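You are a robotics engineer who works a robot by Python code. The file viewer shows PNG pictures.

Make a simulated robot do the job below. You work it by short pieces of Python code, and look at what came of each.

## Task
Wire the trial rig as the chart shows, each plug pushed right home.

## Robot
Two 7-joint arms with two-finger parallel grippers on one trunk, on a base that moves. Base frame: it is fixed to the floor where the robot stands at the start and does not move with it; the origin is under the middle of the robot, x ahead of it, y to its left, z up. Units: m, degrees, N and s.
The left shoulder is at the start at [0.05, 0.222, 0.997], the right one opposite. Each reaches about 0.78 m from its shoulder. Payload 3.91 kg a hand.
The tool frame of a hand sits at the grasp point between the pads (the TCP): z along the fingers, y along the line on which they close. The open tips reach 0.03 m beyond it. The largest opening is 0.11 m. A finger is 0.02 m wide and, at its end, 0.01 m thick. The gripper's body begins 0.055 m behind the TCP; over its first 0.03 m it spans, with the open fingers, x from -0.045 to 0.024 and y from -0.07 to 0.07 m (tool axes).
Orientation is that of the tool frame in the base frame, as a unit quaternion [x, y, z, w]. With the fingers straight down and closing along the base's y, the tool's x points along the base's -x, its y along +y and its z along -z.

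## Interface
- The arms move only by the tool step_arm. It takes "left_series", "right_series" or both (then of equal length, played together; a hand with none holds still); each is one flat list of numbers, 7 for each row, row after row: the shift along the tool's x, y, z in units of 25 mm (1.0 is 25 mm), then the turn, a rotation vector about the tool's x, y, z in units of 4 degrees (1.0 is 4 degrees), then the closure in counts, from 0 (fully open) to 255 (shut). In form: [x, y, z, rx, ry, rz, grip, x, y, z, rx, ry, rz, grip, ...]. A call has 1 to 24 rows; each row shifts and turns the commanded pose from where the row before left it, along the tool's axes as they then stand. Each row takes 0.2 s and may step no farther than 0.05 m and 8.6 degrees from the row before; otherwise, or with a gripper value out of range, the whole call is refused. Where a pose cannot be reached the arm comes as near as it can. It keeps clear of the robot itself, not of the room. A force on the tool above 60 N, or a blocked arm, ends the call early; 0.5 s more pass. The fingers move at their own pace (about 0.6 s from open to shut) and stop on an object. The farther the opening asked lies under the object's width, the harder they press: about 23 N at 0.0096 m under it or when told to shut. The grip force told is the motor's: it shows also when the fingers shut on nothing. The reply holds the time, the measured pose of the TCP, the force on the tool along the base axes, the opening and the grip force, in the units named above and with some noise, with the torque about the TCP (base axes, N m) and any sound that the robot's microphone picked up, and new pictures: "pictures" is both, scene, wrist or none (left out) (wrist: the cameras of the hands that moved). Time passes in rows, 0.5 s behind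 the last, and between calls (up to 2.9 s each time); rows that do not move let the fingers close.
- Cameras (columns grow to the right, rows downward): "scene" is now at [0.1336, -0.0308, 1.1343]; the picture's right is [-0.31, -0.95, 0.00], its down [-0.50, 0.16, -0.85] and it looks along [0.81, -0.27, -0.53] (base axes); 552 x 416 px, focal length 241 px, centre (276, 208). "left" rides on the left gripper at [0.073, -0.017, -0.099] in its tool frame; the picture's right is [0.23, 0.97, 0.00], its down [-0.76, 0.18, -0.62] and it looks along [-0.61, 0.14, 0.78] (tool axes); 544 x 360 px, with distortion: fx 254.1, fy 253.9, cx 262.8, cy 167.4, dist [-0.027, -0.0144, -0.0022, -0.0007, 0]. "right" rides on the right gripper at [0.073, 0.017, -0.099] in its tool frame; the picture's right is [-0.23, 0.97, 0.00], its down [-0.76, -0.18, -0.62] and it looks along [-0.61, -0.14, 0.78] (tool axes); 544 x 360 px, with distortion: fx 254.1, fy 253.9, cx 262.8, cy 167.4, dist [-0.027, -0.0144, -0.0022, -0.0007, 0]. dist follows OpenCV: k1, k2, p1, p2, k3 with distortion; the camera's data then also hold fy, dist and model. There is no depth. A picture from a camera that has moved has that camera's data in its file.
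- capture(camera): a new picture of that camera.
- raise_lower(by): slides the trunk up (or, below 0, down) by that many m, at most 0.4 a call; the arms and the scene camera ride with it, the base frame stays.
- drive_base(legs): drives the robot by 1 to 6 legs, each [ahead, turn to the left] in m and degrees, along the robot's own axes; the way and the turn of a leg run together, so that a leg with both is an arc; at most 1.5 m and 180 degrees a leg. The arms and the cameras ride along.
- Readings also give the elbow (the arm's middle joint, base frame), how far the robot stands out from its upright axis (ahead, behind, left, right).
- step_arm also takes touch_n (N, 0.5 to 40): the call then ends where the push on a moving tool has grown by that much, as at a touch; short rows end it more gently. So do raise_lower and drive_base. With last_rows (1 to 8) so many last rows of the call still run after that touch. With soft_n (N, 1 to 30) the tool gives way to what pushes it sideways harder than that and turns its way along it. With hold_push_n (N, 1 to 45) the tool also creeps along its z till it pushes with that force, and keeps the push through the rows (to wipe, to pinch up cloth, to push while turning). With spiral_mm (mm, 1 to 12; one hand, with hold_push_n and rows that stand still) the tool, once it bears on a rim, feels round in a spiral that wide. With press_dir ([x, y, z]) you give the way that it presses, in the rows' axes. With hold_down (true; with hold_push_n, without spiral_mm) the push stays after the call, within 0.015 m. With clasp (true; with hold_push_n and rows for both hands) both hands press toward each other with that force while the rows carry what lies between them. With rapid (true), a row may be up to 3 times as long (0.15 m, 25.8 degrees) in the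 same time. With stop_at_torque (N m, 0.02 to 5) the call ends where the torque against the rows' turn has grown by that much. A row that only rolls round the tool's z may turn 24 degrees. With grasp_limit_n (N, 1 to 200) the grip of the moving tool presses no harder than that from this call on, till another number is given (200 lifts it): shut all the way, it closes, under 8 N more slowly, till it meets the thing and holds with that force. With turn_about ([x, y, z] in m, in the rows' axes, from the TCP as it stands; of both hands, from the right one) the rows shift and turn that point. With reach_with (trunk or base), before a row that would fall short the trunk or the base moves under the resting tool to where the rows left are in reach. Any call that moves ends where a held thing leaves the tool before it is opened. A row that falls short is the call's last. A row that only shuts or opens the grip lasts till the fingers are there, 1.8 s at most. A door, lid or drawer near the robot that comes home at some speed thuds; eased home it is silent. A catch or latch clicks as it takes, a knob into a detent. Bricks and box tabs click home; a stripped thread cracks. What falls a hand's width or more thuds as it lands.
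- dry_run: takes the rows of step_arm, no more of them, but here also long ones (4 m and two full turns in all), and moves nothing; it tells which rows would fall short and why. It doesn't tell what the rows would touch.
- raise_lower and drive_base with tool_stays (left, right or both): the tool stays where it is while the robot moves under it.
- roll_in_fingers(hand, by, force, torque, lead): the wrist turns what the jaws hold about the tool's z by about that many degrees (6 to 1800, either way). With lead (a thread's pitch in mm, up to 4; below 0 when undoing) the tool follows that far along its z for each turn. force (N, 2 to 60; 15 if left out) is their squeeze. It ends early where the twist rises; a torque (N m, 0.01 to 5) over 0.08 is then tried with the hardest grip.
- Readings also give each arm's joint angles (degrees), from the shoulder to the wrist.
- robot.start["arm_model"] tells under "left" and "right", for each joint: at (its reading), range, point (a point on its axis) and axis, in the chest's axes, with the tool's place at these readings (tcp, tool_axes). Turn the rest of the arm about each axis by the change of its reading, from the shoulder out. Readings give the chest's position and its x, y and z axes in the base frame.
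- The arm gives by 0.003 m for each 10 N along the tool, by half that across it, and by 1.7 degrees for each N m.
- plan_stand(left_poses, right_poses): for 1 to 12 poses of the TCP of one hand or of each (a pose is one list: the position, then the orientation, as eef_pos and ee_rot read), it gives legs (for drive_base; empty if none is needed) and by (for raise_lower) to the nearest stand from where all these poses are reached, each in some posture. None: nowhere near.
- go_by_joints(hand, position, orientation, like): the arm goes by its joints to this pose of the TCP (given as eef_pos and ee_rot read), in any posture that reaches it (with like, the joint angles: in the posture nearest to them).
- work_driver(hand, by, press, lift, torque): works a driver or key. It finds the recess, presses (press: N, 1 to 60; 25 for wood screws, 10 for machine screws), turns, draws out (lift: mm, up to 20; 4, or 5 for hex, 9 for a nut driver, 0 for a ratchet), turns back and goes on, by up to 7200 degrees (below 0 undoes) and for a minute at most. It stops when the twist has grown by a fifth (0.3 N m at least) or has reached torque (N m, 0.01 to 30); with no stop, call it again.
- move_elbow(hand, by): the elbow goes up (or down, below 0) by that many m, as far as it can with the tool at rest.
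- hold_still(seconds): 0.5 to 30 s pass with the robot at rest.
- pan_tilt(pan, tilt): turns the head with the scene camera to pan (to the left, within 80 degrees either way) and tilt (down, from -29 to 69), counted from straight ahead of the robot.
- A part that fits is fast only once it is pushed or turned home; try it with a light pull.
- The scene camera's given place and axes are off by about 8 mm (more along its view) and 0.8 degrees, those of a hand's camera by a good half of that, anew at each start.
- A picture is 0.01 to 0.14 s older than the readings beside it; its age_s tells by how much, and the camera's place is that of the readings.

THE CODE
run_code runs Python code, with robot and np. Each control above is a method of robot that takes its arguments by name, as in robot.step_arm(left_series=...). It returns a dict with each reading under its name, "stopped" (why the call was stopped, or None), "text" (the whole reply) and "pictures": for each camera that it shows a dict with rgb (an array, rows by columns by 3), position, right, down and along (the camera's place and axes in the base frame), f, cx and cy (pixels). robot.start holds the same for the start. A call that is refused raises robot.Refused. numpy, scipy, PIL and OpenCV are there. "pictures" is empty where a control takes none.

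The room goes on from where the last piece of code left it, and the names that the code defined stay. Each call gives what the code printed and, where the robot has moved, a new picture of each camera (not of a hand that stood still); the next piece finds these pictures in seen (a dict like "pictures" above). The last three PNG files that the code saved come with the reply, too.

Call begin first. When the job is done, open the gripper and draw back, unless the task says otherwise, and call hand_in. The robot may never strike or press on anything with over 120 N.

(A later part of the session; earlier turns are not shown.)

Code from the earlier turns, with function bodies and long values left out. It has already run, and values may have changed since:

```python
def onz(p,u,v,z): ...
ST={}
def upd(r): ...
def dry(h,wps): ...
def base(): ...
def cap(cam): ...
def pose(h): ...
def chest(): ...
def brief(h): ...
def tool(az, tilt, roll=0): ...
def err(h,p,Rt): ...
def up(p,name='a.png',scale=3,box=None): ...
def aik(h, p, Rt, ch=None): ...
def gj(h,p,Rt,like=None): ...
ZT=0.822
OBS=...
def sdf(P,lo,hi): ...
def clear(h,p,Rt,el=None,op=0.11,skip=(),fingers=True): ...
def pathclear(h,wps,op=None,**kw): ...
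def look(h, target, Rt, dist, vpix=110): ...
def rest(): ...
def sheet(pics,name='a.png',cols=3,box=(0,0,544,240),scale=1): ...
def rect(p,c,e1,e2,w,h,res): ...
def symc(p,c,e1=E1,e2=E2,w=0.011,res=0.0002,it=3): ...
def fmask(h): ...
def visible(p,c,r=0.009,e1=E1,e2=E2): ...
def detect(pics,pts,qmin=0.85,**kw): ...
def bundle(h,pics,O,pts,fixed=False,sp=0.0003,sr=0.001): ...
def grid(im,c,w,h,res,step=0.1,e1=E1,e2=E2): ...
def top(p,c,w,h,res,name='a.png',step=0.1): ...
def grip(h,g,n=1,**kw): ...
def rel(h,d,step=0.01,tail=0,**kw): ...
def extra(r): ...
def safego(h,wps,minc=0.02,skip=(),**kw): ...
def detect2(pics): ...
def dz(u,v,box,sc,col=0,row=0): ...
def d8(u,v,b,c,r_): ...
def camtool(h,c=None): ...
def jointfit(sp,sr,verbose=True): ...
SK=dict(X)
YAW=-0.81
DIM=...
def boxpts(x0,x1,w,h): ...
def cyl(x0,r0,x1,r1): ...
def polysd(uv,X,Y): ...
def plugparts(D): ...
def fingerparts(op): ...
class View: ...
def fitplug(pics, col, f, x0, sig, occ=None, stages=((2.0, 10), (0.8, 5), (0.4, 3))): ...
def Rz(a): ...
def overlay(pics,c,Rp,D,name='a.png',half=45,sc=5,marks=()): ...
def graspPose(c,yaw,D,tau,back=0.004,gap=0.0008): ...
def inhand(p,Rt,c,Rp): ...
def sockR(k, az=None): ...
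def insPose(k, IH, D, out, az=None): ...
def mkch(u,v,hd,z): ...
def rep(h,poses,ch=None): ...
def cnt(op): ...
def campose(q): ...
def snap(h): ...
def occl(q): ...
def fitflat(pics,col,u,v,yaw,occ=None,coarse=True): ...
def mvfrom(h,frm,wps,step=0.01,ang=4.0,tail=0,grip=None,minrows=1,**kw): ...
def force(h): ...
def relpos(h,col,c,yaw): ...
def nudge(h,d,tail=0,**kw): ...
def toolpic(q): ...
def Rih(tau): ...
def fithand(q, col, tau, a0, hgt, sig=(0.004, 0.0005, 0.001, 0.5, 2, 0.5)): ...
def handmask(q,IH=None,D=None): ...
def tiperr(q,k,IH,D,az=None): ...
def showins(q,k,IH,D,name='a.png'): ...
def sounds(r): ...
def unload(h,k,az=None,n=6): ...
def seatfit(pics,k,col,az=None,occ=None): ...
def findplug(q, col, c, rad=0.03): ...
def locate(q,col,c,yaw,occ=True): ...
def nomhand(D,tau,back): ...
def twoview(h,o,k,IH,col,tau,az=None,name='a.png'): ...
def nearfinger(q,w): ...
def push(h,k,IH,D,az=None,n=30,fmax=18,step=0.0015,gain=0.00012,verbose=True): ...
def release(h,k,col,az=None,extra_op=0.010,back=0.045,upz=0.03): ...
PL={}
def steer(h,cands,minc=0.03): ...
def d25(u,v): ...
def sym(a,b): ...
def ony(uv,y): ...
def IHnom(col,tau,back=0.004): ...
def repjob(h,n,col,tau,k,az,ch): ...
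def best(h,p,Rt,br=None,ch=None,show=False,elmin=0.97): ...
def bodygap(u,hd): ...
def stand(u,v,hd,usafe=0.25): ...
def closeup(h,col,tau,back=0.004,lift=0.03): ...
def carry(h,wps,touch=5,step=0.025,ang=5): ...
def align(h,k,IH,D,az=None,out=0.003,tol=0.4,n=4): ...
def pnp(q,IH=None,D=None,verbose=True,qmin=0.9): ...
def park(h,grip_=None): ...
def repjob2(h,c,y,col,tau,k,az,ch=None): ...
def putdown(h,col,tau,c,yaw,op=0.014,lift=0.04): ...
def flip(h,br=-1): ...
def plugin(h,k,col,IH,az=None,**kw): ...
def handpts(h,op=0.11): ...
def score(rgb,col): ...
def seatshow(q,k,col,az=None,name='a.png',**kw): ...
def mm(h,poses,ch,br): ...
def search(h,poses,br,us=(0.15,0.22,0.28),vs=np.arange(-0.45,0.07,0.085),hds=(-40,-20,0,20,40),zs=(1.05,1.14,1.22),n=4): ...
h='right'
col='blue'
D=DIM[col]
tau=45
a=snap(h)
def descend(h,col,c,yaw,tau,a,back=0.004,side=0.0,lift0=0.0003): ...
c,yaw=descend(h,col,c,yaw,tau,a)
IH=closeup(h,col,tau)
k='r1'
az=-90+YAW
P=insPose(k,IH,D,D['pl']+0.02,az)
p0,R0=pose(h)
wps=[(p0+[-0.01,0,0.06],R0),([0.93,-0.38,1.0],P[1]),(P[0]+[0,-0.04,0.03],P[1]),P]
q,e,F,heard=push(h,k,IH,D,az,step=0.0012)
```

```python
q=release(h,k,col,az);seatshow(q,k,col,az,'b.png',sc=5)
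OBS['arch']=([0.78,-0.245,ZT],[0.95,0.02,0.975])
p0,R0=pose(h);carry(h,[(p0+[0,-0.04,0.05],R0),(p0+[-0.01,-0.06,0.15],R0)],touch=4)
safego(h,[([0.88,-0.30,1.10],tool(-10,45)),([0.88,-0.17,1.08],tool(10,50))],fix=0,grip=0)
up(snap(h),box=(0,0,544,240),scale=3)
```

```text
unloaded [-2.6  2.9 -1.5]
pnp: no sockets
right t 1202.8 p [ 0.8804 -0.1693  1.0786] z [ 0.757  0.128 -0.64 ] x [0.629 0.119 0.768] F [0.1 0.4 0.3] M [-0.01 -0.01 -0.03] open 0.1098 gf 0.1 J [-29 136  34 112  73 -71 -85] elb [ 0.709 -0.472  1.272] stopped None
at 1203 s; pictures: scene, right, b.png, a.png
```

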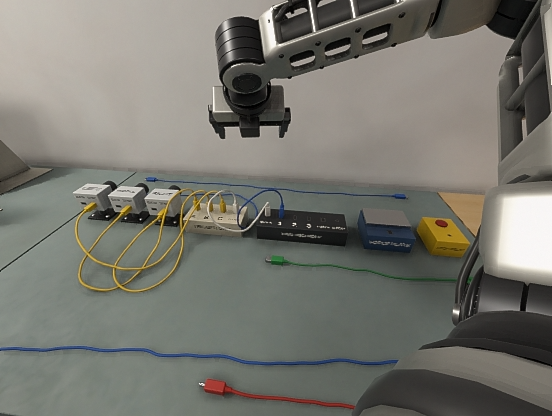

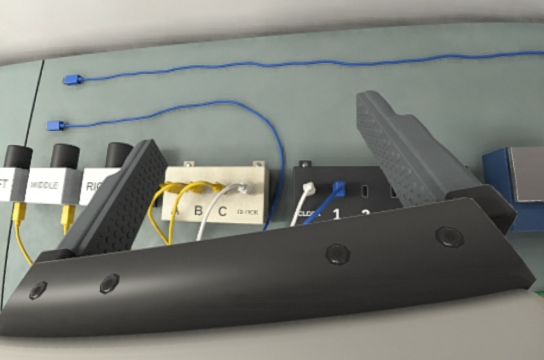

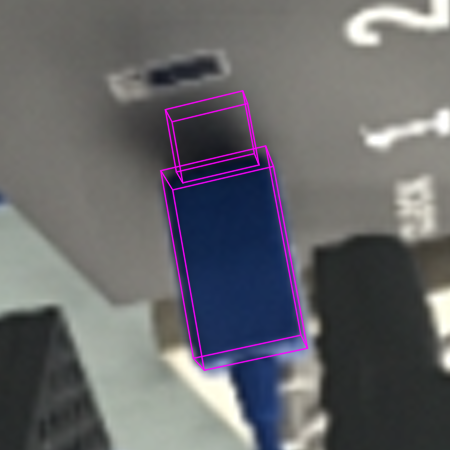

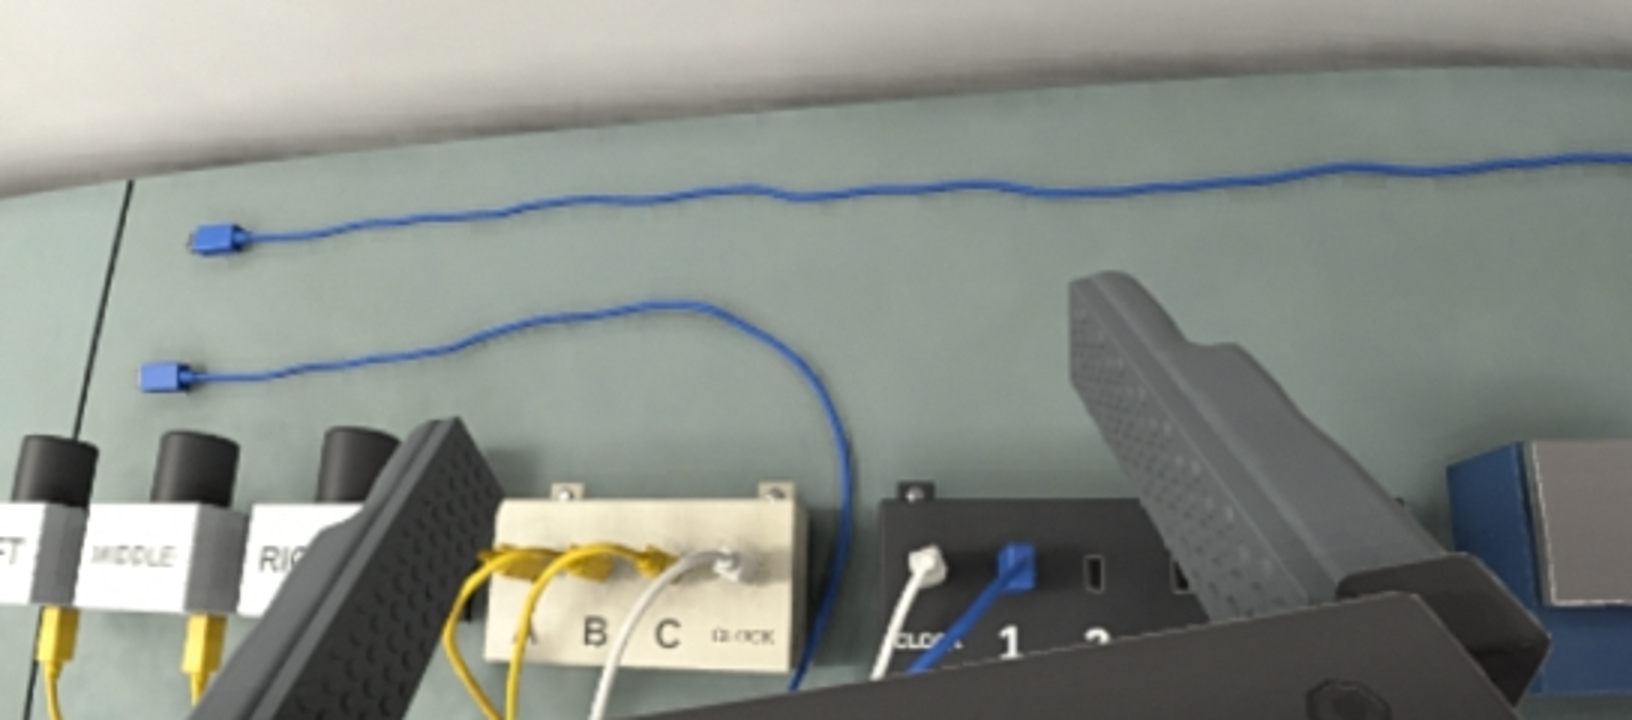

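```python
def home(h):
    cp,cR=chest();hd=base()[2];sg=1 if h=='left' else -1
    p=cp+cR@np.array([0.48,sg*0.28,0.03]);p[2]=max(p[2],1.15);Rt=tool(hd+sg*12,60)
    J=ST[h+'_joint angles']
    if J[0]>40 and J[5]<0 and J[2]<0 and 'every row' in dry(h,[(p,Rt)]): safego(h,[(p,Rt)],fix=0,quiet=True)
    J=ST[h+'_joint angles']
    if not(J[0]>40 and J[5]<0 and J[2]<0) or err(h,p,Rt)[0]>0.03: gj(h,p,Rt,best(h,p,Rt,-1,elmin=cp[2]+0.03)[0])
a=snap(h);c=onz(a,54,125,ZT+0.004);print(c)
r=upd(robot.raise_lower(by=0.07));home('right')
stand(0.286,0.04,-45);upd(robot.pan_tilt(pan=50,tilt=32))
h='left';tau=20;yaw=90;G=graspPose(c,yaw,D,tau);grip(h,cnt(0.030));rep(h,[('pick',G)]);print(clear(h,*G,op=0.03,skip=('table',)))
safego(h,[([0.92,0.22,1.10],tool(25,45))],fix=0,quiet=True)
r=upd(robot.raise_lower(by=1.10-chest()[0][2]))
safego(h,[(G[0]+[-0.01,0,0.11],tool(75,25)),(G[0]+[0,0,0.045],G[1])],fix=0,minc=0.012)
a=snap(h);c,yaw,e=locate(a,col,c,yaw);print(c,yaw,e,clear(h,*graspPose(c,yaw,D,tau),op=0.03,skip=('table',)));overlay([a],c,Rz(yaw),D);
```

```text
[1.0117 0.2606 0.826 ]
right t 1210.2 p [ 0.8248 -0.1492  1.1889] z [ 0.715  0.487 -0.502] x [0.416 0.281 0.865] F [-0.5 -0.2 -0.2] M [-0.04 -0.   -0.01] open 0.1098 gf 0.1 J [ 140   64 -118  126   59  -74 -102] elb [ 0.741 -0.526  1.263] stopped None
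last leg 0.042 took 1.1
stand [  0.286   0.053 -45.5  ] chest [0.287 0.051 1.155] []
pick:   [  83   70 -111   51  -93   77  119] m36 elz1.13 d0.546  [  83   70 -111   51   87  -77  -61] m36 elz1.13 d0.546
(np.float64(0.0079), 'lens2')
left t 1230.8 p [1.0124 0.2531 0.8961] z [-0.     0.343 -0.939] x [-0.001  0.939  0.343] F [-0.1 -0.9  0.7] M [-0.01 -0.01  0.  ] open 0.0303 gf 0.0 J [ 106   74 -121   57   84  -89  -61] elb [0.748 0.3   1.121] stopped None
[1.0111 0.256  0.826 ] 88.62503830354746 0.13119950759789523 (np.float64(0.0106), 'lens2')
at 1231 s; pictures: scene, right, left, a.png
```

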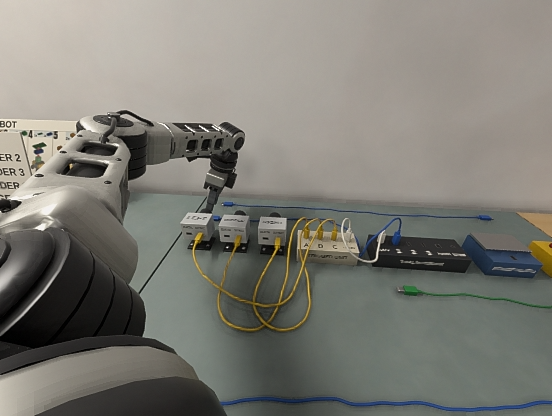

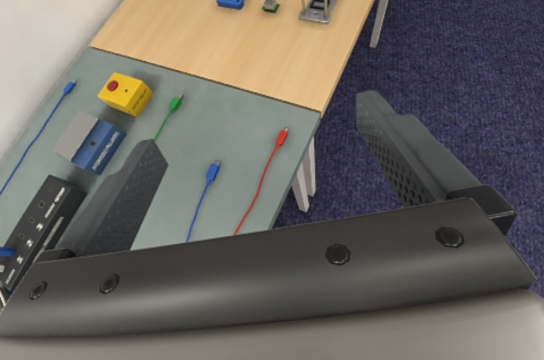

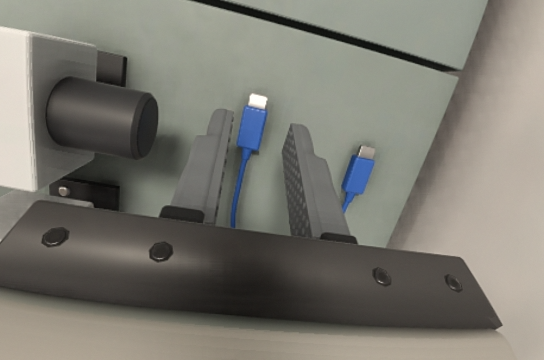

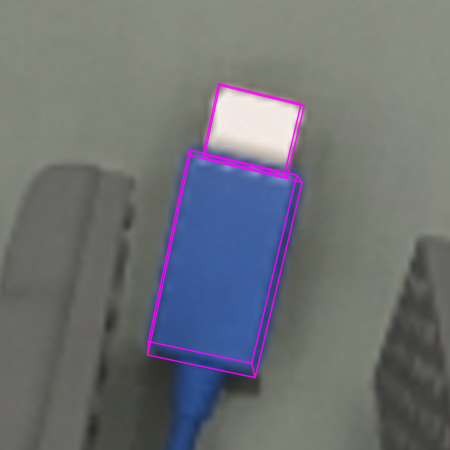

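```python
c,yaw=descend(h,col,c,yaw,tau,a,back=0.005)
IH=closeup(h,col,tau,back=0.005)
p0,R0=pose(h)
carry(h,[(p0+[0,-0.01,0.08],tool(75,25)),([0.98,0.12,1.10],tool(25,50)),([0.95,-0.08,1.22],tool(-20,75))],touch=4)
r=upd(robot.raise_lower(by=0.13,touch_n=4));print(r['stopped'])
carry(h,[([0.90,-0.18,1.42],tool(-35,90))],touch=4);brief(h)
upd(robot.pan_tilt(pan=35,tilt=30));
```

```text
touch True plug [1.0102 0.2566 0.826 ] 88.7 0.13 off mm [-0.1 -0.3 -0.1] [-0.6  0.  -0.9]
open 0.0159 gf 23.0
None []
in hand [ 0.0091 -0.0001 -0.0257  0.0874 -0.0024  0.0081] nom 0.0091 -0.0276 e 0.109 open 0.0159
None
left t 1274.8 p [ 0.8986 -0.1801  1.4207] z [ 0.821 -0.571 -0.004] x [ 0.002 -0.005  1.   ] F [-0.3  0.5 -0.6] M [ 0.02  0.   -0.02] open 0.0159 gf 23.0 J [ 130   51 -106  101   33  -61 -102] elb [0.747 0.211 1.363] stopped None
at 1276 s; pictures: scene, right, left, a.png
```

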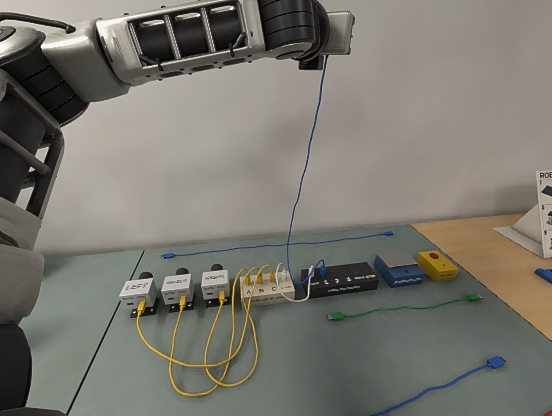

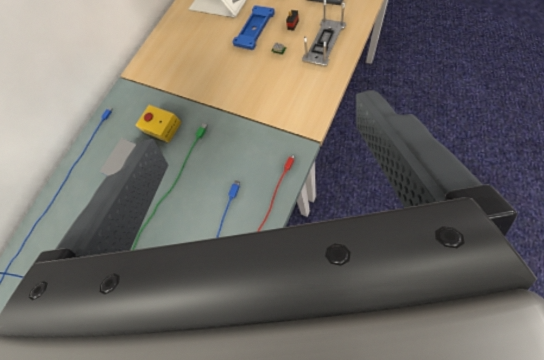

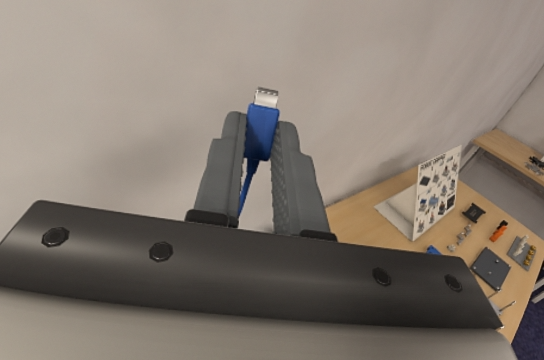

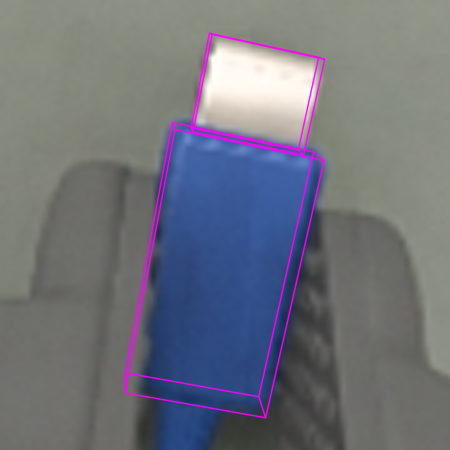

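```python
r=upd(robot.drive_base(legs=[[-0.10,0]],touch_n=4));print(r['stopped'],base())
carry(h,[([0.68,-0.22,1.50],tool(-45,90))],touch=4);brief(h)
up(cap('scene'),box=(200,150,420,330),scale=5)
```

```text
None [  0.2158   0.1246 -45.9   ]
left t 1287.0 p [ 0.6785 -0.2173  1.4996] z [ 0.708 -0.707  0.002] x [0.002 0.005 1.   ] F [-0.9  0.5 -1. ] M [-0.03 -0.03 -0.02] open 0.0159 gf 23.1 J [ 134   27  -97   90   45  -67 -103] elb [0.632 0.182 1.426] stopped None
at 1287 s; pictures: scene, right, left, a.png
```

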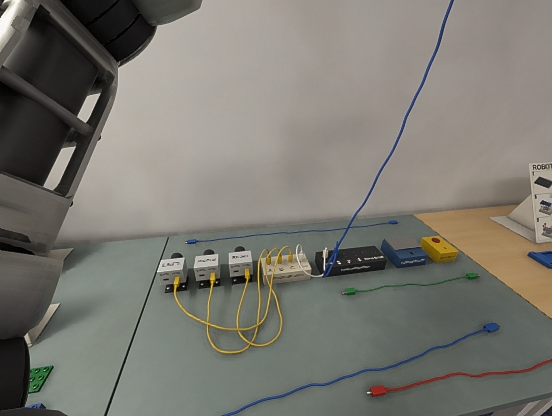

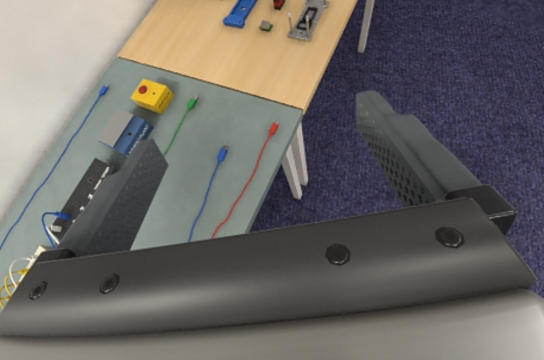

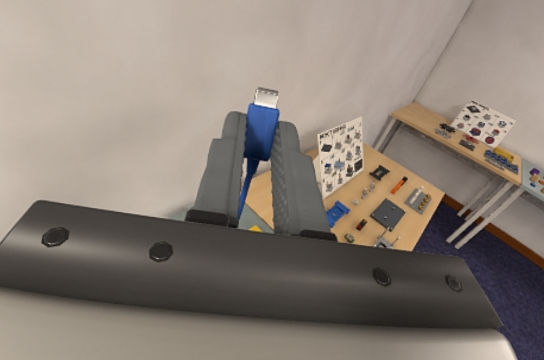

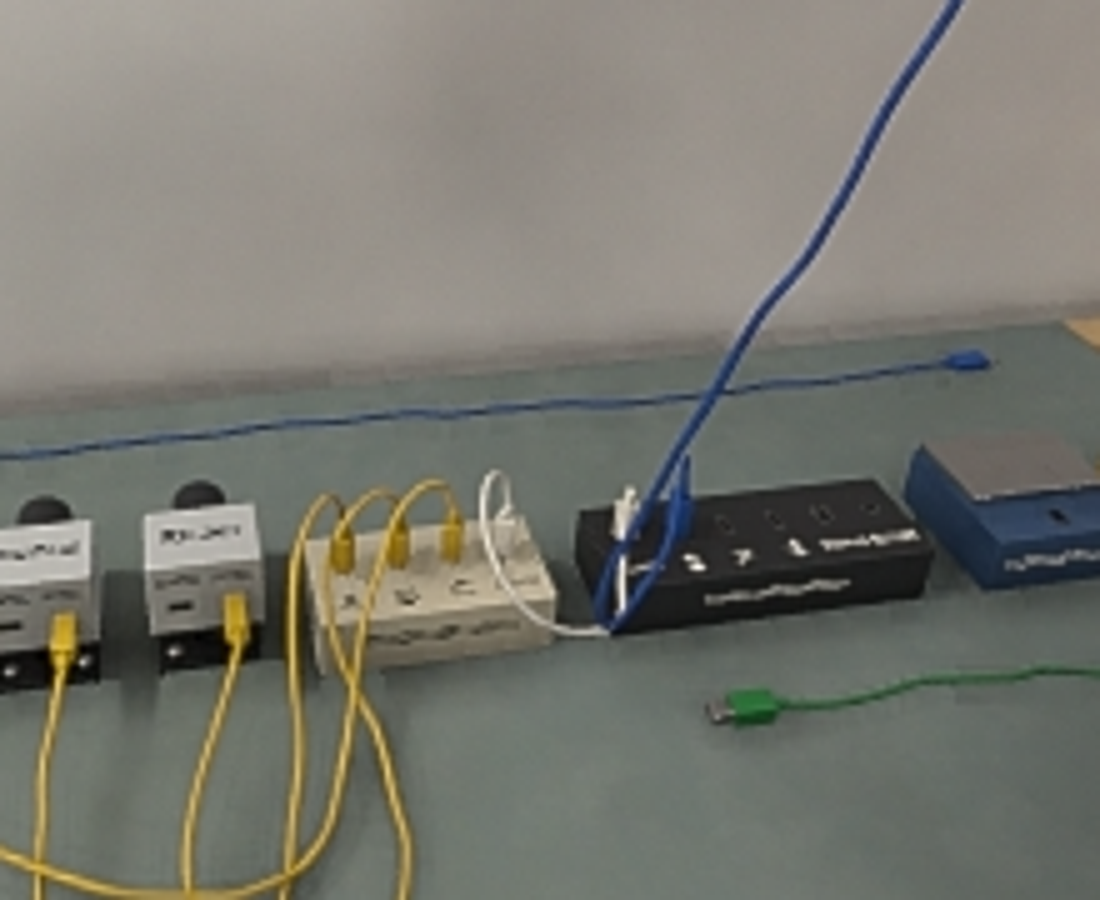

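```python
carry(h,[([0.60,-0.19,1.36],tool(-48,80)),([0.56,-0.16,1.20],tool(-48,60))],touch=4)
r=upd(robot.raise_lower(by=-0.10,touch_n=4));print(r['stopped'])
carry(h,[([0.58,-0.06,1.02],tool(-30,40))],touch=4)
r=upd(robot.drive_base(legs=[[0,25]],tool_stays='left'));print(r['stopped'],base(),sounds(r))
k='RD';P=insPose(k,IH,D,D['pl']+0.035);print(P[0])
carry(h,[([0.66,0.08,0.97],tool(0,25)),([0.77,0.084,0.94],P[1]),P],touch=4)
upd(robot.pan_tilt(pan=15,tilt=35))
q=pnp(snap(h),IH,D);print(tiperr(q,k,IH,D))
_,x,e,t=fithand(q,col,tau,Rih(tau).inv().apply(IH[0])[0],Rih(tau).inv().apply(IH[0])[2],sig=(0.004,0.0005,0.001,2,3,1));print(x,e)
```

```text
None
None [  0.218    0.1262 -21.2   ] []
[0.7966 0.0838 0.9011]
pnp ['RD'] shift mm [0.3 0.2 0. ] res px 0.01
(array([-33.6747,   2.2136,   2.2815]), array([-0.2102, -0.083 ,  0.281 ]))
[ 0.009  -0.0003 -0.0279  2.5684 -1.5788  0.0426] 0.062113529679886405
at 1336 s; pictures: scene, right, left
```

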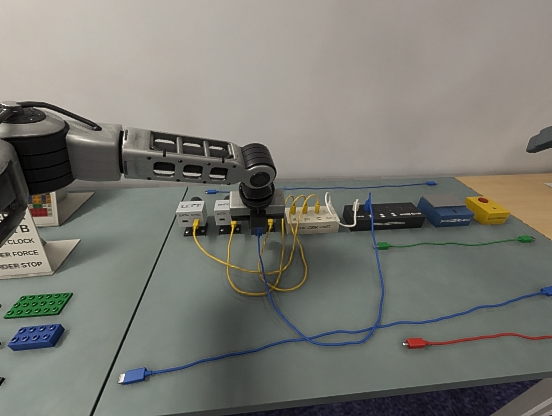

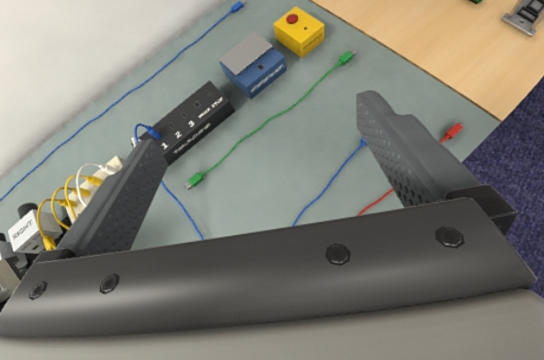

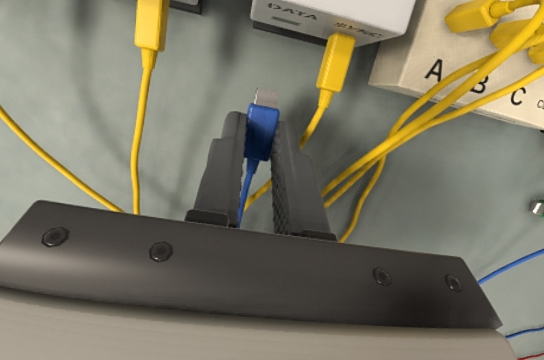

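```python
q=align(h,k,IH,D,n=2)
q,e,F,heard=push(h,k,IH,D,step=0.0012);showins(q,k,IH,D);
```

```text
pnp: no sockets
align [[-33.7, 2.2, 2.3], [-4.7, -1.5, -0.4], [-4.8, -0.4, -1.3]] [ 0.   0.  -0.1] F [ 0.2 -0.9 -0.5]
depth:force -3.3:0 -2.2:-1 -2.3:-0 -1.5:-0 -0.0:1 0.7:2 1.1:3 1.7:4 2.2:5 4.1:7 4.4:9 4.8:12 5.1:11 7.4:9 8.8:10* 9.2:11 9.2:10 8.8:16 8.9:18 9.0:20 | F [-19.8   1.3   1.1] tip [ 9.  -0.6 -0.8] ['heard: snap'] None
at 1352 s; pictures: scene, left, a.png
```

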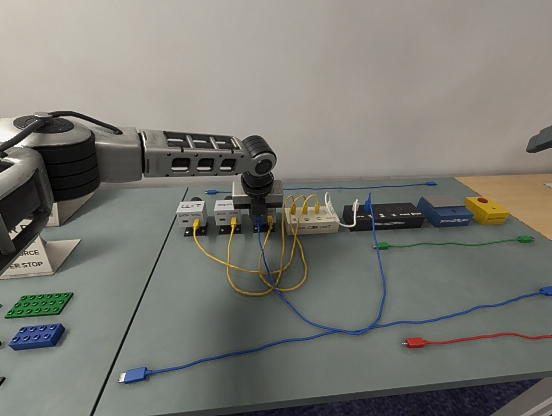

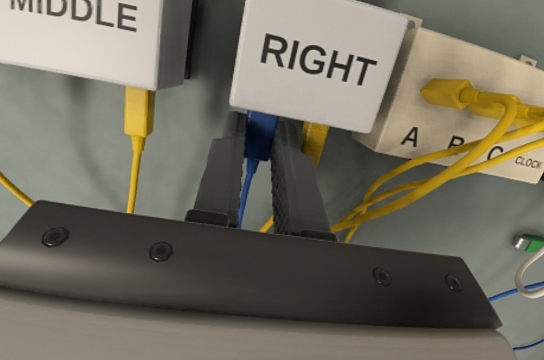

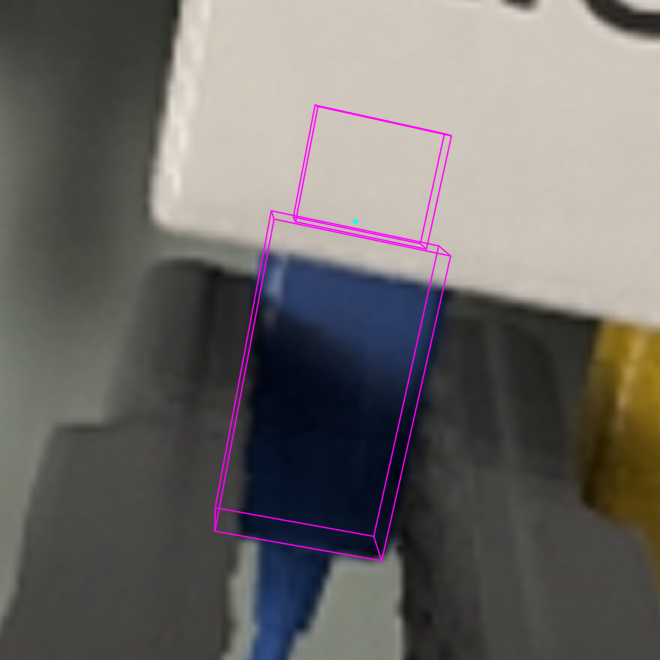

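```python
q=release(h,k,col,extra_op=0.007)
Ro=tool(0,40);po=look(h,SK[k]+[-0.012,0,0],Ro,0.20,85)
p0,R0=pose(h);carry(h,[(p0+[0,0,0.02],R0),(po,Ro)],touch=4)
q=pnp(snap(h));overlay([q],*seatfit([q],k,col,occ=[occl(q)]),sc=5);
p0,R0=pose(h);carry(h,[(p0+[-0.03,0.02,0.10],R0)],touch=4);home('left');grip('left',0)
OBS['wall']=([1.148,-2,0],[2,2,3])
c,yaw,_=PL['blueFarR'];G=graspPose(c,-75,D,45);print(clear('right',*G,op=0.035,skip=('table',)))
search('right',[G],-1,us=(0.29,),vs=np.arange(-0.44,-0.1,0.04),hds=(45,55,65),zs=(1.02,1.06,1.10))
```

```text
unloaded [-1.9 -1.9 -1.1]
pnp: no sockets
pnp ['MD'] shift mm [0.4 0.3 0.3] res px 0.01
RD gap mm -0.00 [-0.3  0.5] [ 8.  -0.5 -0. ] e 0.111
(np.float64(0.0115), 'wall')
right -1 37 (0.29, np.float64(-0.32), 55, 1.1) [[75, 76, -102, 39, 62, -77, -76]]
right -1 36 (0.29, np.float64(-0.36), 65, 1.1) [[16, 88, -43, 47, 61, -79, -72]]
right -1 36 (0.29, np.float64(-0.28), 55, 1.06) [[81, 82, -101, 41, 58, -79, -82]]
right -1 35 (0.29, np.float64(-0.24), 55, 1.02) [[96, 86, -109, 40, 55, -80, -89]]
at 1368 s; pictures: scene, left, a.png
```

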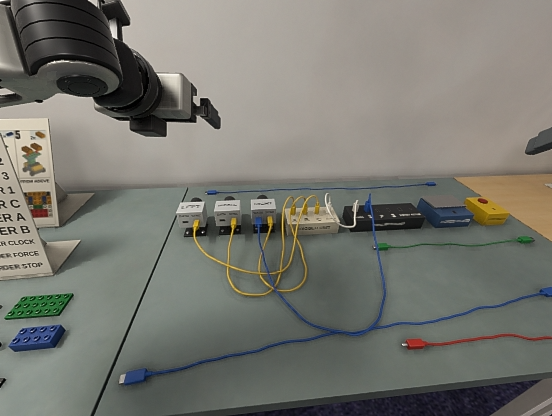

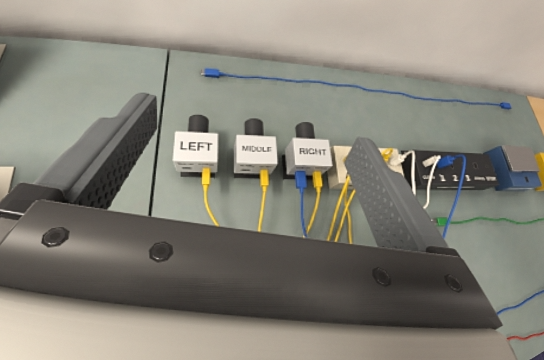

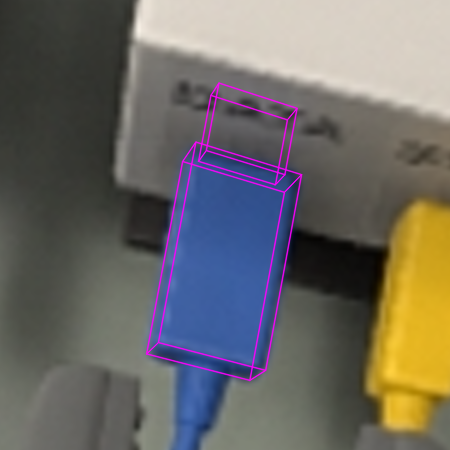

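```python
stand(0.288,-0.325,55);upd(robot.pan_tilt(pan=-48,tilt=33))
h='right';tau=45;c,yaw,_=PL['blueFarR'];DY=15;G=graspPose(c,yaw+DY,D,tau)
home(h);grip(h,cnt(0.034))
safego(h,[([0.92,-0.46,1.10],tool(-15,50))],fix=0,quiet=True)
r=upd(robot.raise_lower(by=1.09-chest()[0][2]));rep(h,[('pick',G)])
safego(h,[([1.03,-0.54,0.97],tool(-60,45)),(G[0]+[0,0,0.035],G[1])],fix=0,minc=0.008,touch_n=4)
a=snap(h);c,yaw,e=locate(a,col,c,yaw);print(c,yaw,e);overlay([a],c,Rz(yaw),D);
```

```text
last leg 0.036 took 1.1
stand [ 0.291 -0.344 56.9  ] chest [ 0.287 -0.344  1.131] []
pick:   [  81   77 -107   42 -117   79  106] m36 elz1.07 d0.562  [  81   77 -107   42   63  -79  -74] m36 elz1.07 d0.562
right t 1397.0 p [ 1.0881 -0.5663  0.8826] z [ 0.187 -0.682 -0.707] x [ 0.185 -0.682  0.707] F [ 0.3  0.4 -0.2] M [ 0.02 -0.01  0.  ] open 0.0341 gf 0.0 J [  97   78 -121   44   64  -82  -76] elb [ 0.789 -0.514  1.091] stopped None
[ 1.091  -0.5862  0.826 ] -90.66627770872967 0.11847706556386065
at 1397 s; pictures: scene, right, left, a.png
```

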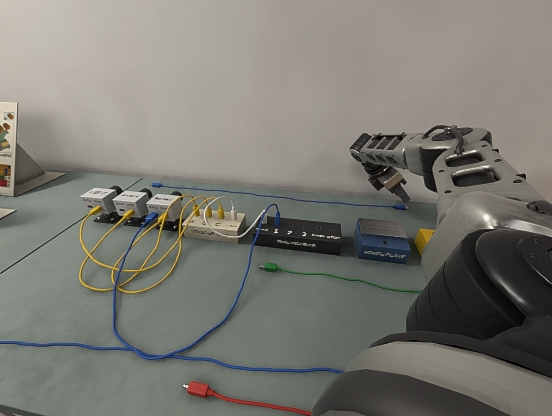

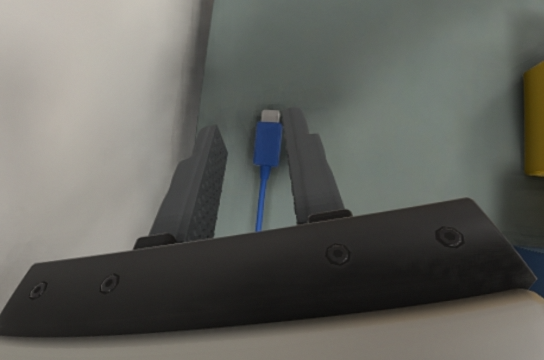

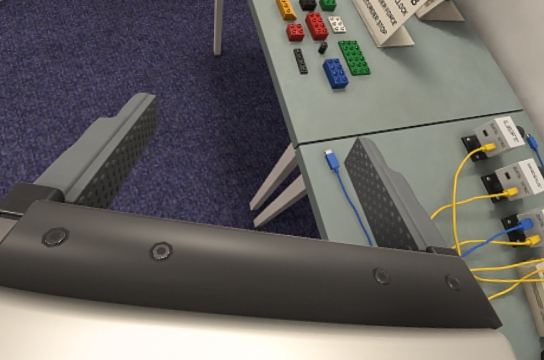

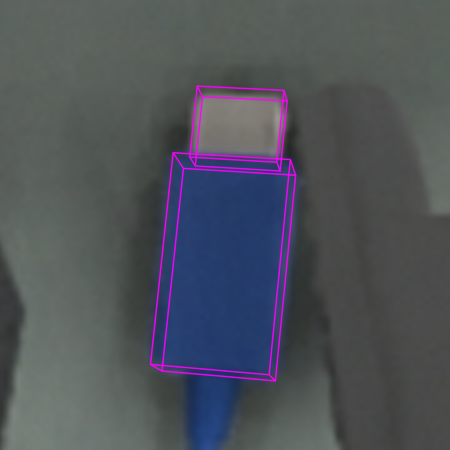

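```python
def descend(h,col,c,yaw,tau,a,back=0.004,side=0.0,lift0=0.0003,dyaw=0):
    D=DIM[col]
    def GP(c,yaw,gap):
        p,Rt=graspPose(c,yaw+dyaw,D,tau,back,gap);return p+Rz(yaw).apply([0,side,0]),Rt
    def refit(c,yaw):
        a=snap(h);c2,y2,e=fitflat([a],col,c[0],c[1],yaw,occ=[occl(a)],coarse=False)
        if e>0.35 or abs(y2-yaw)>8 or np.linalg.norm(c2-c)>0.006: overlay([a],c2,Rz(y2),D);raise RuntimeError('poor fit %s %s %s'%(c2,y2,e))
        return a,c2,y2,e
    r=mvfrom(h,a['tcp'],[GP(c,yaw,0.016)],touch_n=4,tail=1)
    if r['stopped']: raise RuntimeError(r['stopped'])
    a,c,yaw,e=refit(c,yaw)
    G=GP(c,yaw,0.016);mvfrom(h,a['tcp'],[G]);
    r=mvfrom(h,G,[GP(c,yaw,0.005)],touch_n=3,step=0.003)
    if r['stopped']: brief(h);raise RuntimeError(r['stopped'])
    a,c,yaw,e=refit(c,yaw);d=GP(c,yaw,0)[0]-a['tcp'][0];d[2]=0;nudge(h,d*0.9,tail=1)
    r=rel(h,[0,0,-0.009],step=0.0007,touch_n=2.5,quiet=True)
    nudge(h,[0,0,lift0],tail=1)
    a,c,yaw,e=refit(c,yaw);d=GP(c,yaw,0)[0]-a['tcp'][0]
    print('touch',bool(r['stopped']),'plug',c,round(yaw,1),round(e,2),'off mm',(d*1000).round(1),force(h).round(1))
    if d[2]<-0.0028: raise RuntimeError('touched high')
    d[2]=0
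    if np.linalg.norm(d)>0.001: nudge(h,d*0.8,tail=1)
    return c,yaw
c,yaw=descend(h,col,c,yaw,tau,a,dyaw=DY)
IH=closeup(h,col,tau);brief(h)
```

```text
touch True plug [ 1.0912 -0.5857  0.826 ] -90.8 0.17 off mm [1.2 1.2 0.4] [ 0.5  0.6 -0.3]
open 0.0158 gf 22.8
None []
in hand [ 0.0179  0.0005 -0.0248 -0.0267 -0.0444  0.7147] nom 0.0159 -0.0247 e 0.057 open 0.0158
right t 1406.4 p [ 1.0886 -0.5713  0.8803] z [ 0.173 -0.685 -0.708] x [ 0.171 -0.687  0.706] F [-0.1  0.5 -0.4] M [0.01 0.   0.01] open 0.0158 gf 22.8 J [  94   78 -119   43   64  -82  -75] elb [ 0.783 -0.511  1.086] stopped None
at 1406 s; pictures: scene, right, a.png
```

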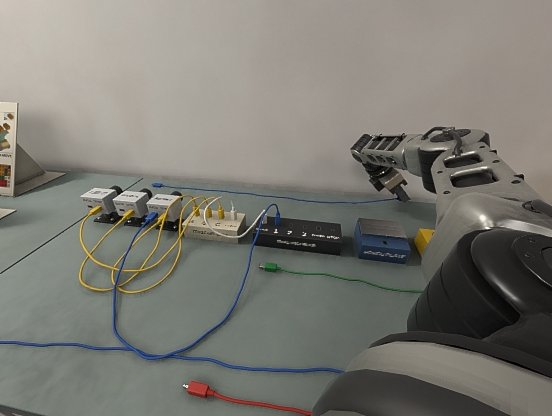

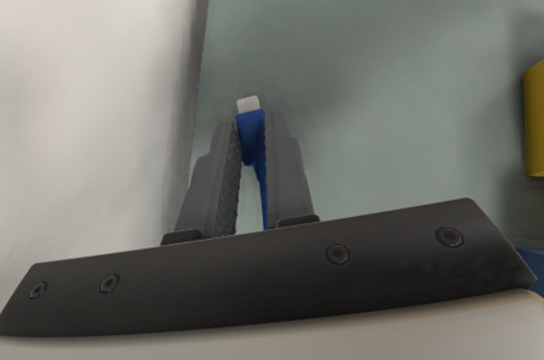

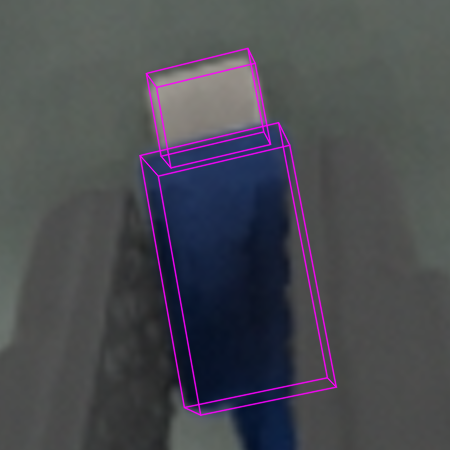

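```python
import inspect
rest();s=cap('scene');up(s,'a.png',2);q=snap('right');up(q,'b.png',2)
brief('right');print(base(),chest()[0])
h='right';k='r2';az=-90+YAW;D=DIM['blue']
P=insPose(k,IH,D,D['pl']+0.02,az);p0,R0=pose(h)
print(P[0],P[1].as_matrix().round(2))
wps=[(p0+[-0.01,0,0.06],R0),([0.93,-0.42,1.0],P[1]),(P[0]+[0,-0.04,0.03],P[1]),P]
print(dry(h,wps));print(pathclear(h,wps))
for hd in (57,45,35):
    rep(h,[('hd%d'%hd,insPose(k,IH,D,0,az))],mkch(0.287,-0.344,hd,chest()[0][2]))
```

```text
right t 1406.9 p [ 1.0886 -0.5715  0.8801] z [ 0.174 -0.686 -0.706] x [ 0.171 -0.685  0.708] F [-0.3 -0.1 -0.2] M [0.02 0.02 0.  ] open 0.0158 gf 23.0 J [  94   78 -119   43   64  -82  -75] elb [ 0.783 -0.511  1.086] stopped None
[ 0.2916 -0.3436 56.9   ] [ 0.2875 -0.3433  1.0882]
[ 0.8883 -0.2902  0.9244] [[-0.01 -1.    0.01]
 [-0.71  0.01  0.71]
 [-0.71  0.   -0.71]]
every row is in reach
(np.float64(0.0108), 'wall')
hd57:   none  none
hd45:   [ 70  87 -80  98 -60  45 131] m41 elz1.08 d0.413  [ 23  84 -29  98 114 -49 -46] m46 elz1.06 d0.413
hd35:   [ 86  69 -96  90 -59  45 131] m41 elz1.08 d0.441  [ 63  68 -66  90 110 -53 -44] m54 elz1.04 d0.441
at 1407 s; pictures: scene, a.png, b.png
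```

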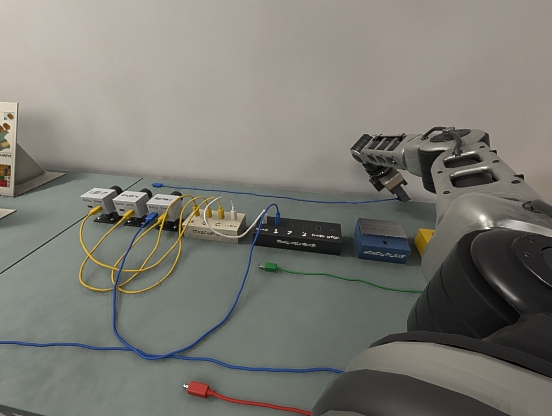

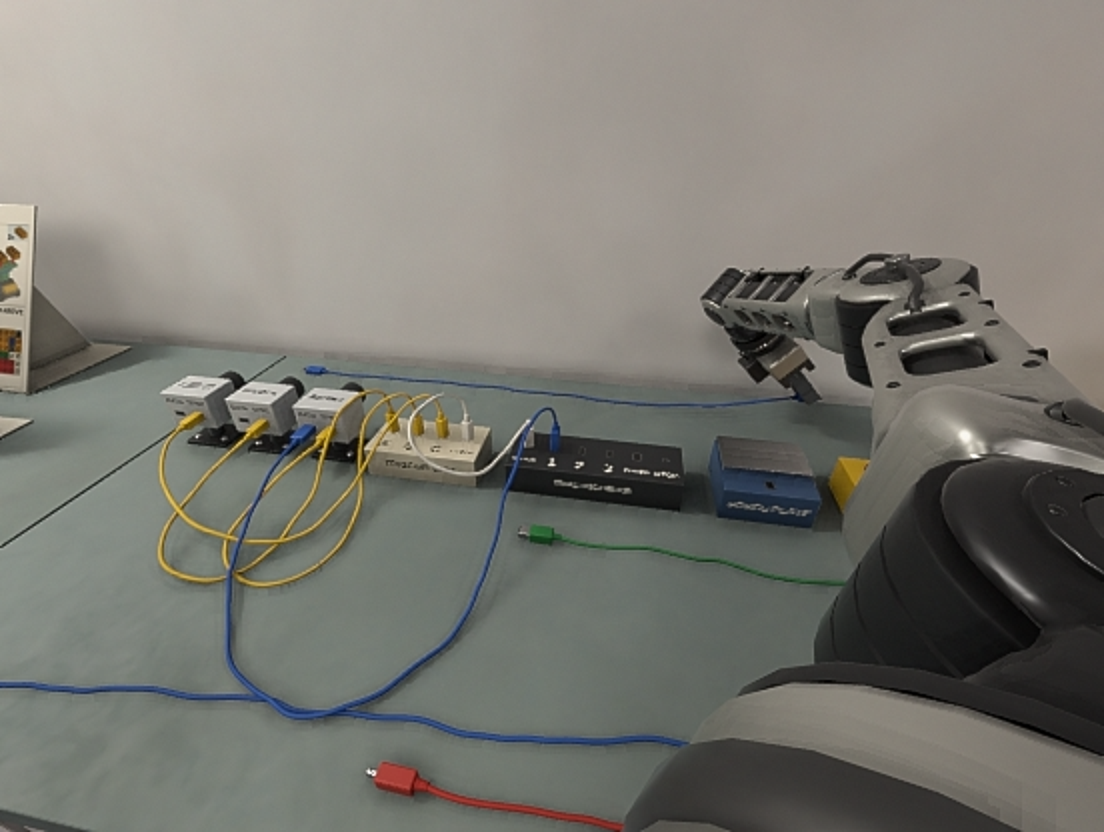

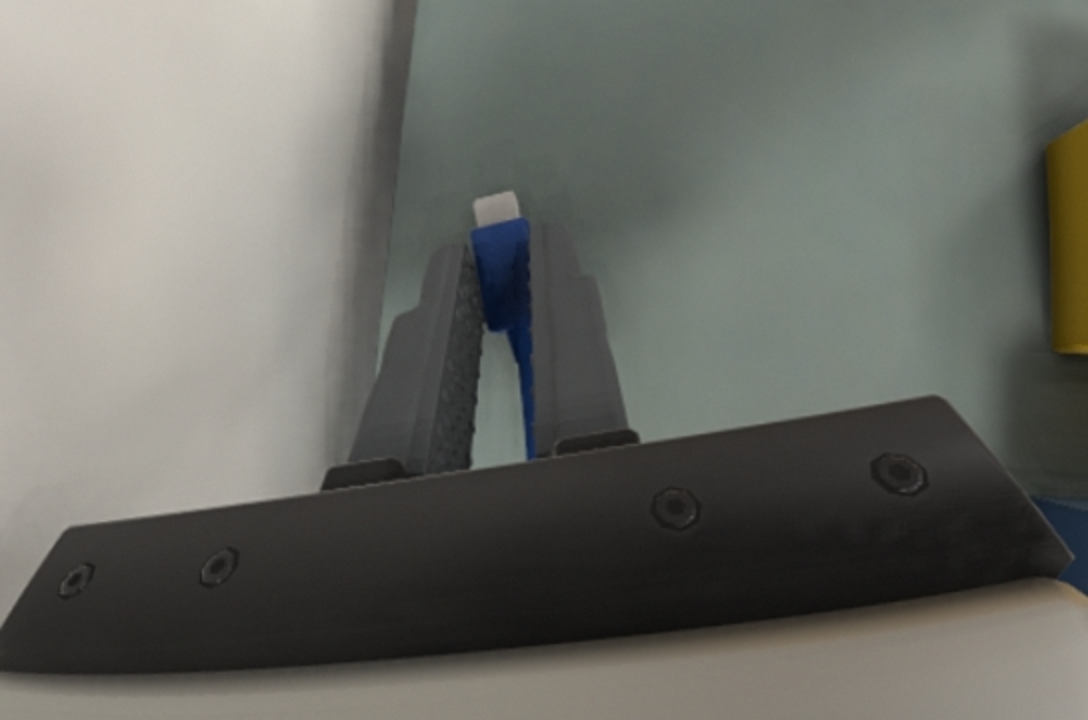

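```python
OBS['arch']=([0.78,-0.243,0.822],[0.95,0.02,0.975])
wps=[(p0+[-0.02,0,0.07],R0),([0.96,-0.44,1.0],P[1])]
print(dry(h,wps),pathclear(h,wps))
carry(h,wps);brief(h)
r=upd(robot.drive_base(legs=[[0,-20]],tool_stays='right'));print(r['stopped'],sounds(r));brief(h);print(base())
```

```text
every row is in reach (np.float64(0.0121), 'wall')
right t 1417.4 p [ 0.957  -0.4402  1.0001] z [ 0.006  0.708 -0.706] x [-0.014 -0.706 -0.708] F [ 0.3  0.2 -0.1] M [-0.    0.03  0.02] open 0.0158 gf 22.8 J [ 137  113 -102   77  106  -98  -59] elb [ 0.701 -0.629  1.012] stopped None
None []
right t 1421.3 p [ 0.9586 -0.4361  1.0005] z [ 0.009  0.709 -0.705] x [-0.01  -0.705 -0.709] F [-0.1  0.7  0.1] M [-0.02  0.02  0.01] open 0.0158 gf 22.7 J [ 129   78 -130   69  139  -72  -70] elb [ 0.692 -0.678  1.126] stopped None
[ 0.2889 -0.3452 36.8   ]
at 1421 s; pictures: scene, right, left
```

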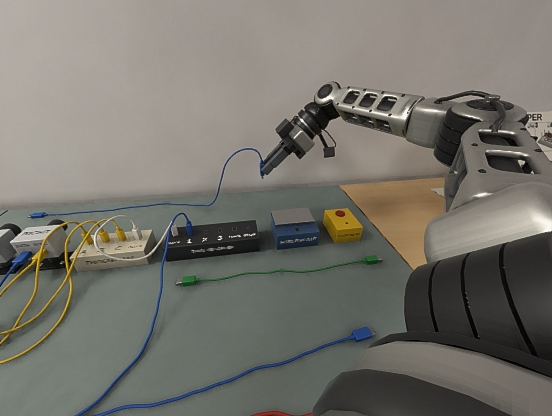

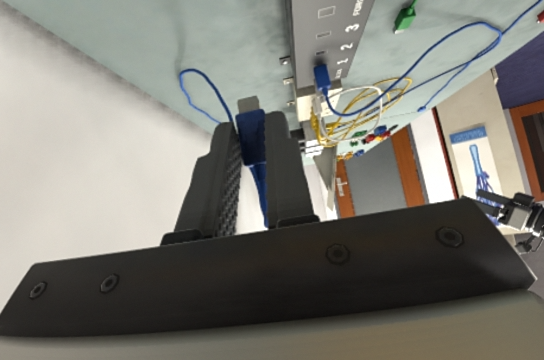

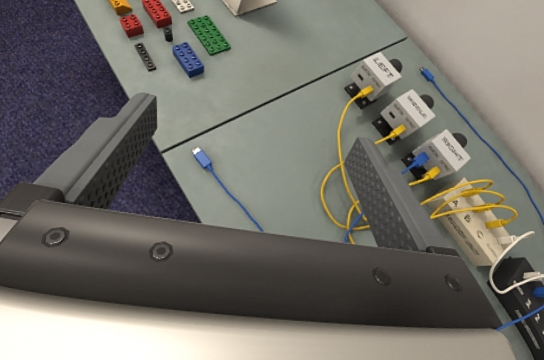

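```python
wps=[(P[0]+[0,-0.04,0.03],P[1]),P]
print(dry(h,wps),pathclear(h,wps))
carry(h,wps,touch=4);brief(h)
q=align(h,k,IH,D,az,n=3);showins(q,k,IH,D)
```

```text
every row is in reach (np.float64(0.0203), 'arch')
right t 1429.2 p [ 0.8861 -0.2908  0.9231] z [ 0.009  0.709 -0.705] x [-0.01  -0.705 -0.709] F [ 0.1  1.  -0.4] M [-0.    0.03 -0.01] open 0.0158 gf 23.3 J [ 113   72 -124   94  131  -43  -52] elb [ 0.712 -0.649  1.117] stopped None
pnp: no sockets
align [[-18.6, -1.0, 0.7], [-5.9, -1.2, 0.2], [-5.4, 0.9, 1.2], [-5.5, -0.3, -0.6]] [-0.2  0.2 -0.1] F [-0.3 -0.3  0.2]
at 1432 s; pictures: scene, right, a.png
```

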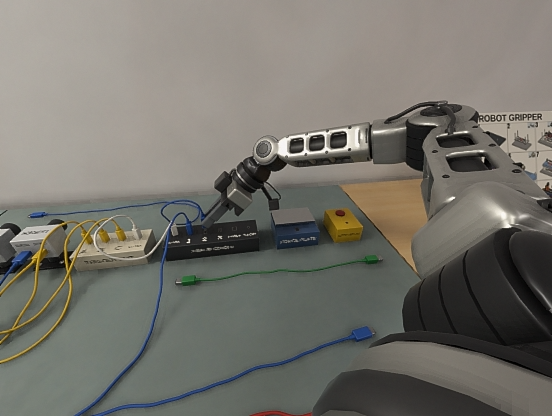

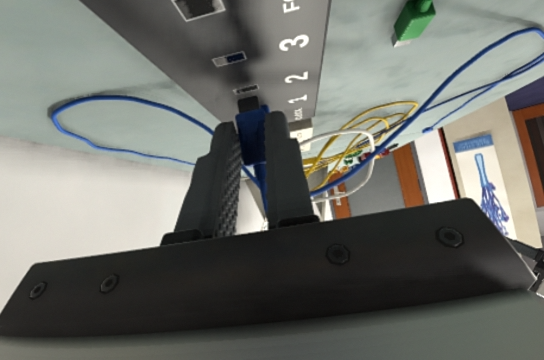

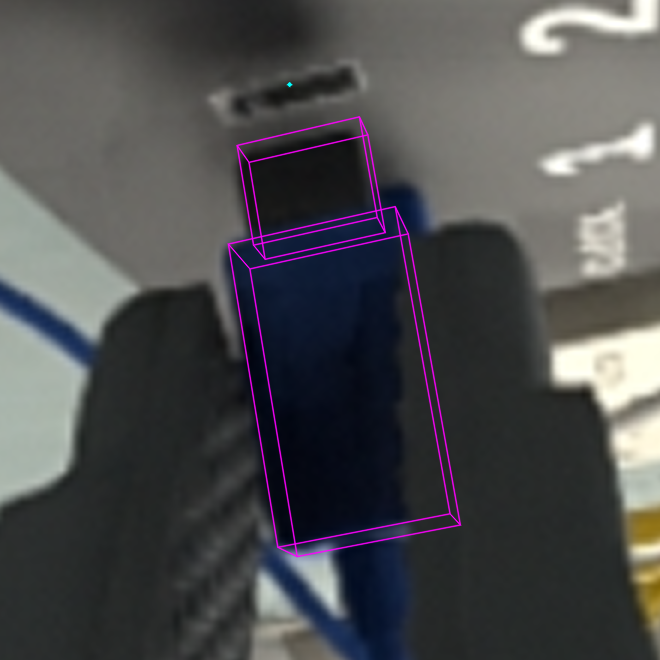

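```python
q,e,F,heard=push(h,k,IH,D,az,step=0.0012);showins(q,k,IH,D)
```

```text
depth:force -4.3:0 -3.5:-1 -2.5:1 -0.2:-0 0.6:0 1.3:1 2.1:2 2.5:3 3.2:4 3.0:5 3.2:6 4.4:7 4.3:10 5.0:10 4.9:11 5.4:12 8.7:8* 8.9:10 8.8:11 8.7:14 8.7:13 9.1:18 9.2:20 | F [-20.3  -1.1   3.6] tip [ 9.2  0.2 -2. ] ['heard: snap'] None
at 1448 s; pictures: scene, right, a.png
```

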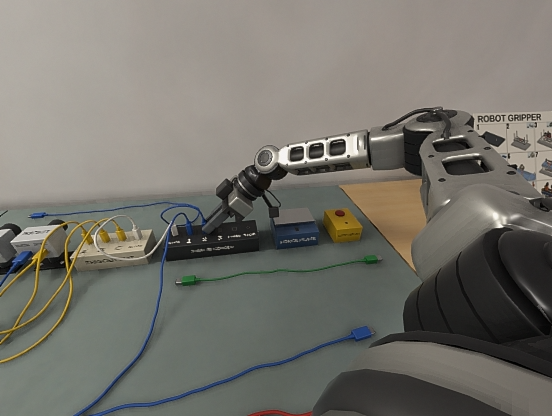

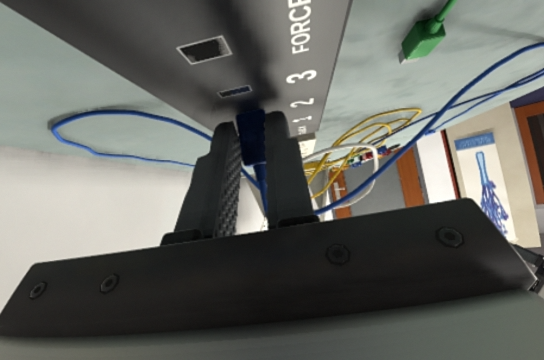

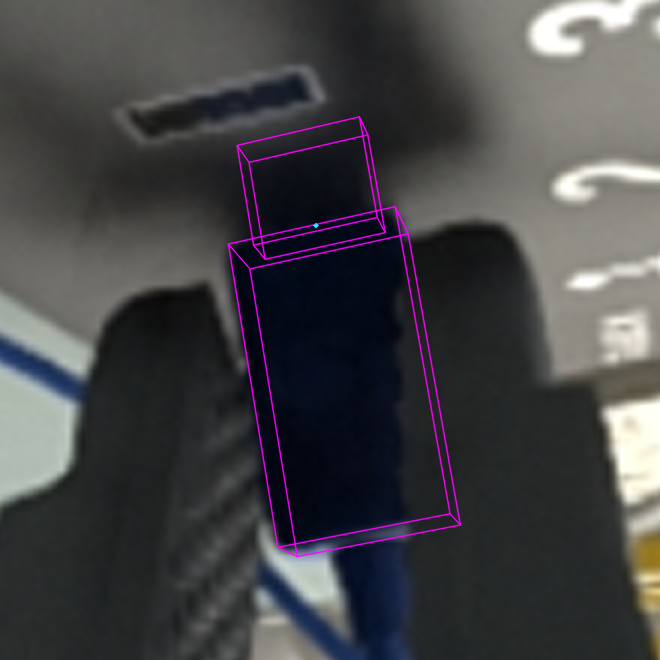

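```python
q=release(h,k,'blue',az)
overlay([q],*seatfit([q],k,'blue',az,occ=[occl(q)]),sc=5)
```

```text
unloaded [-0.5  1.9 -2.2]
pnp: no sockets
r2 gap mm 0.94 [-0.   0.2] [-6.  -0.   1.2] e 0.186
at 1456 s; pictures: scene, right, a.png
```

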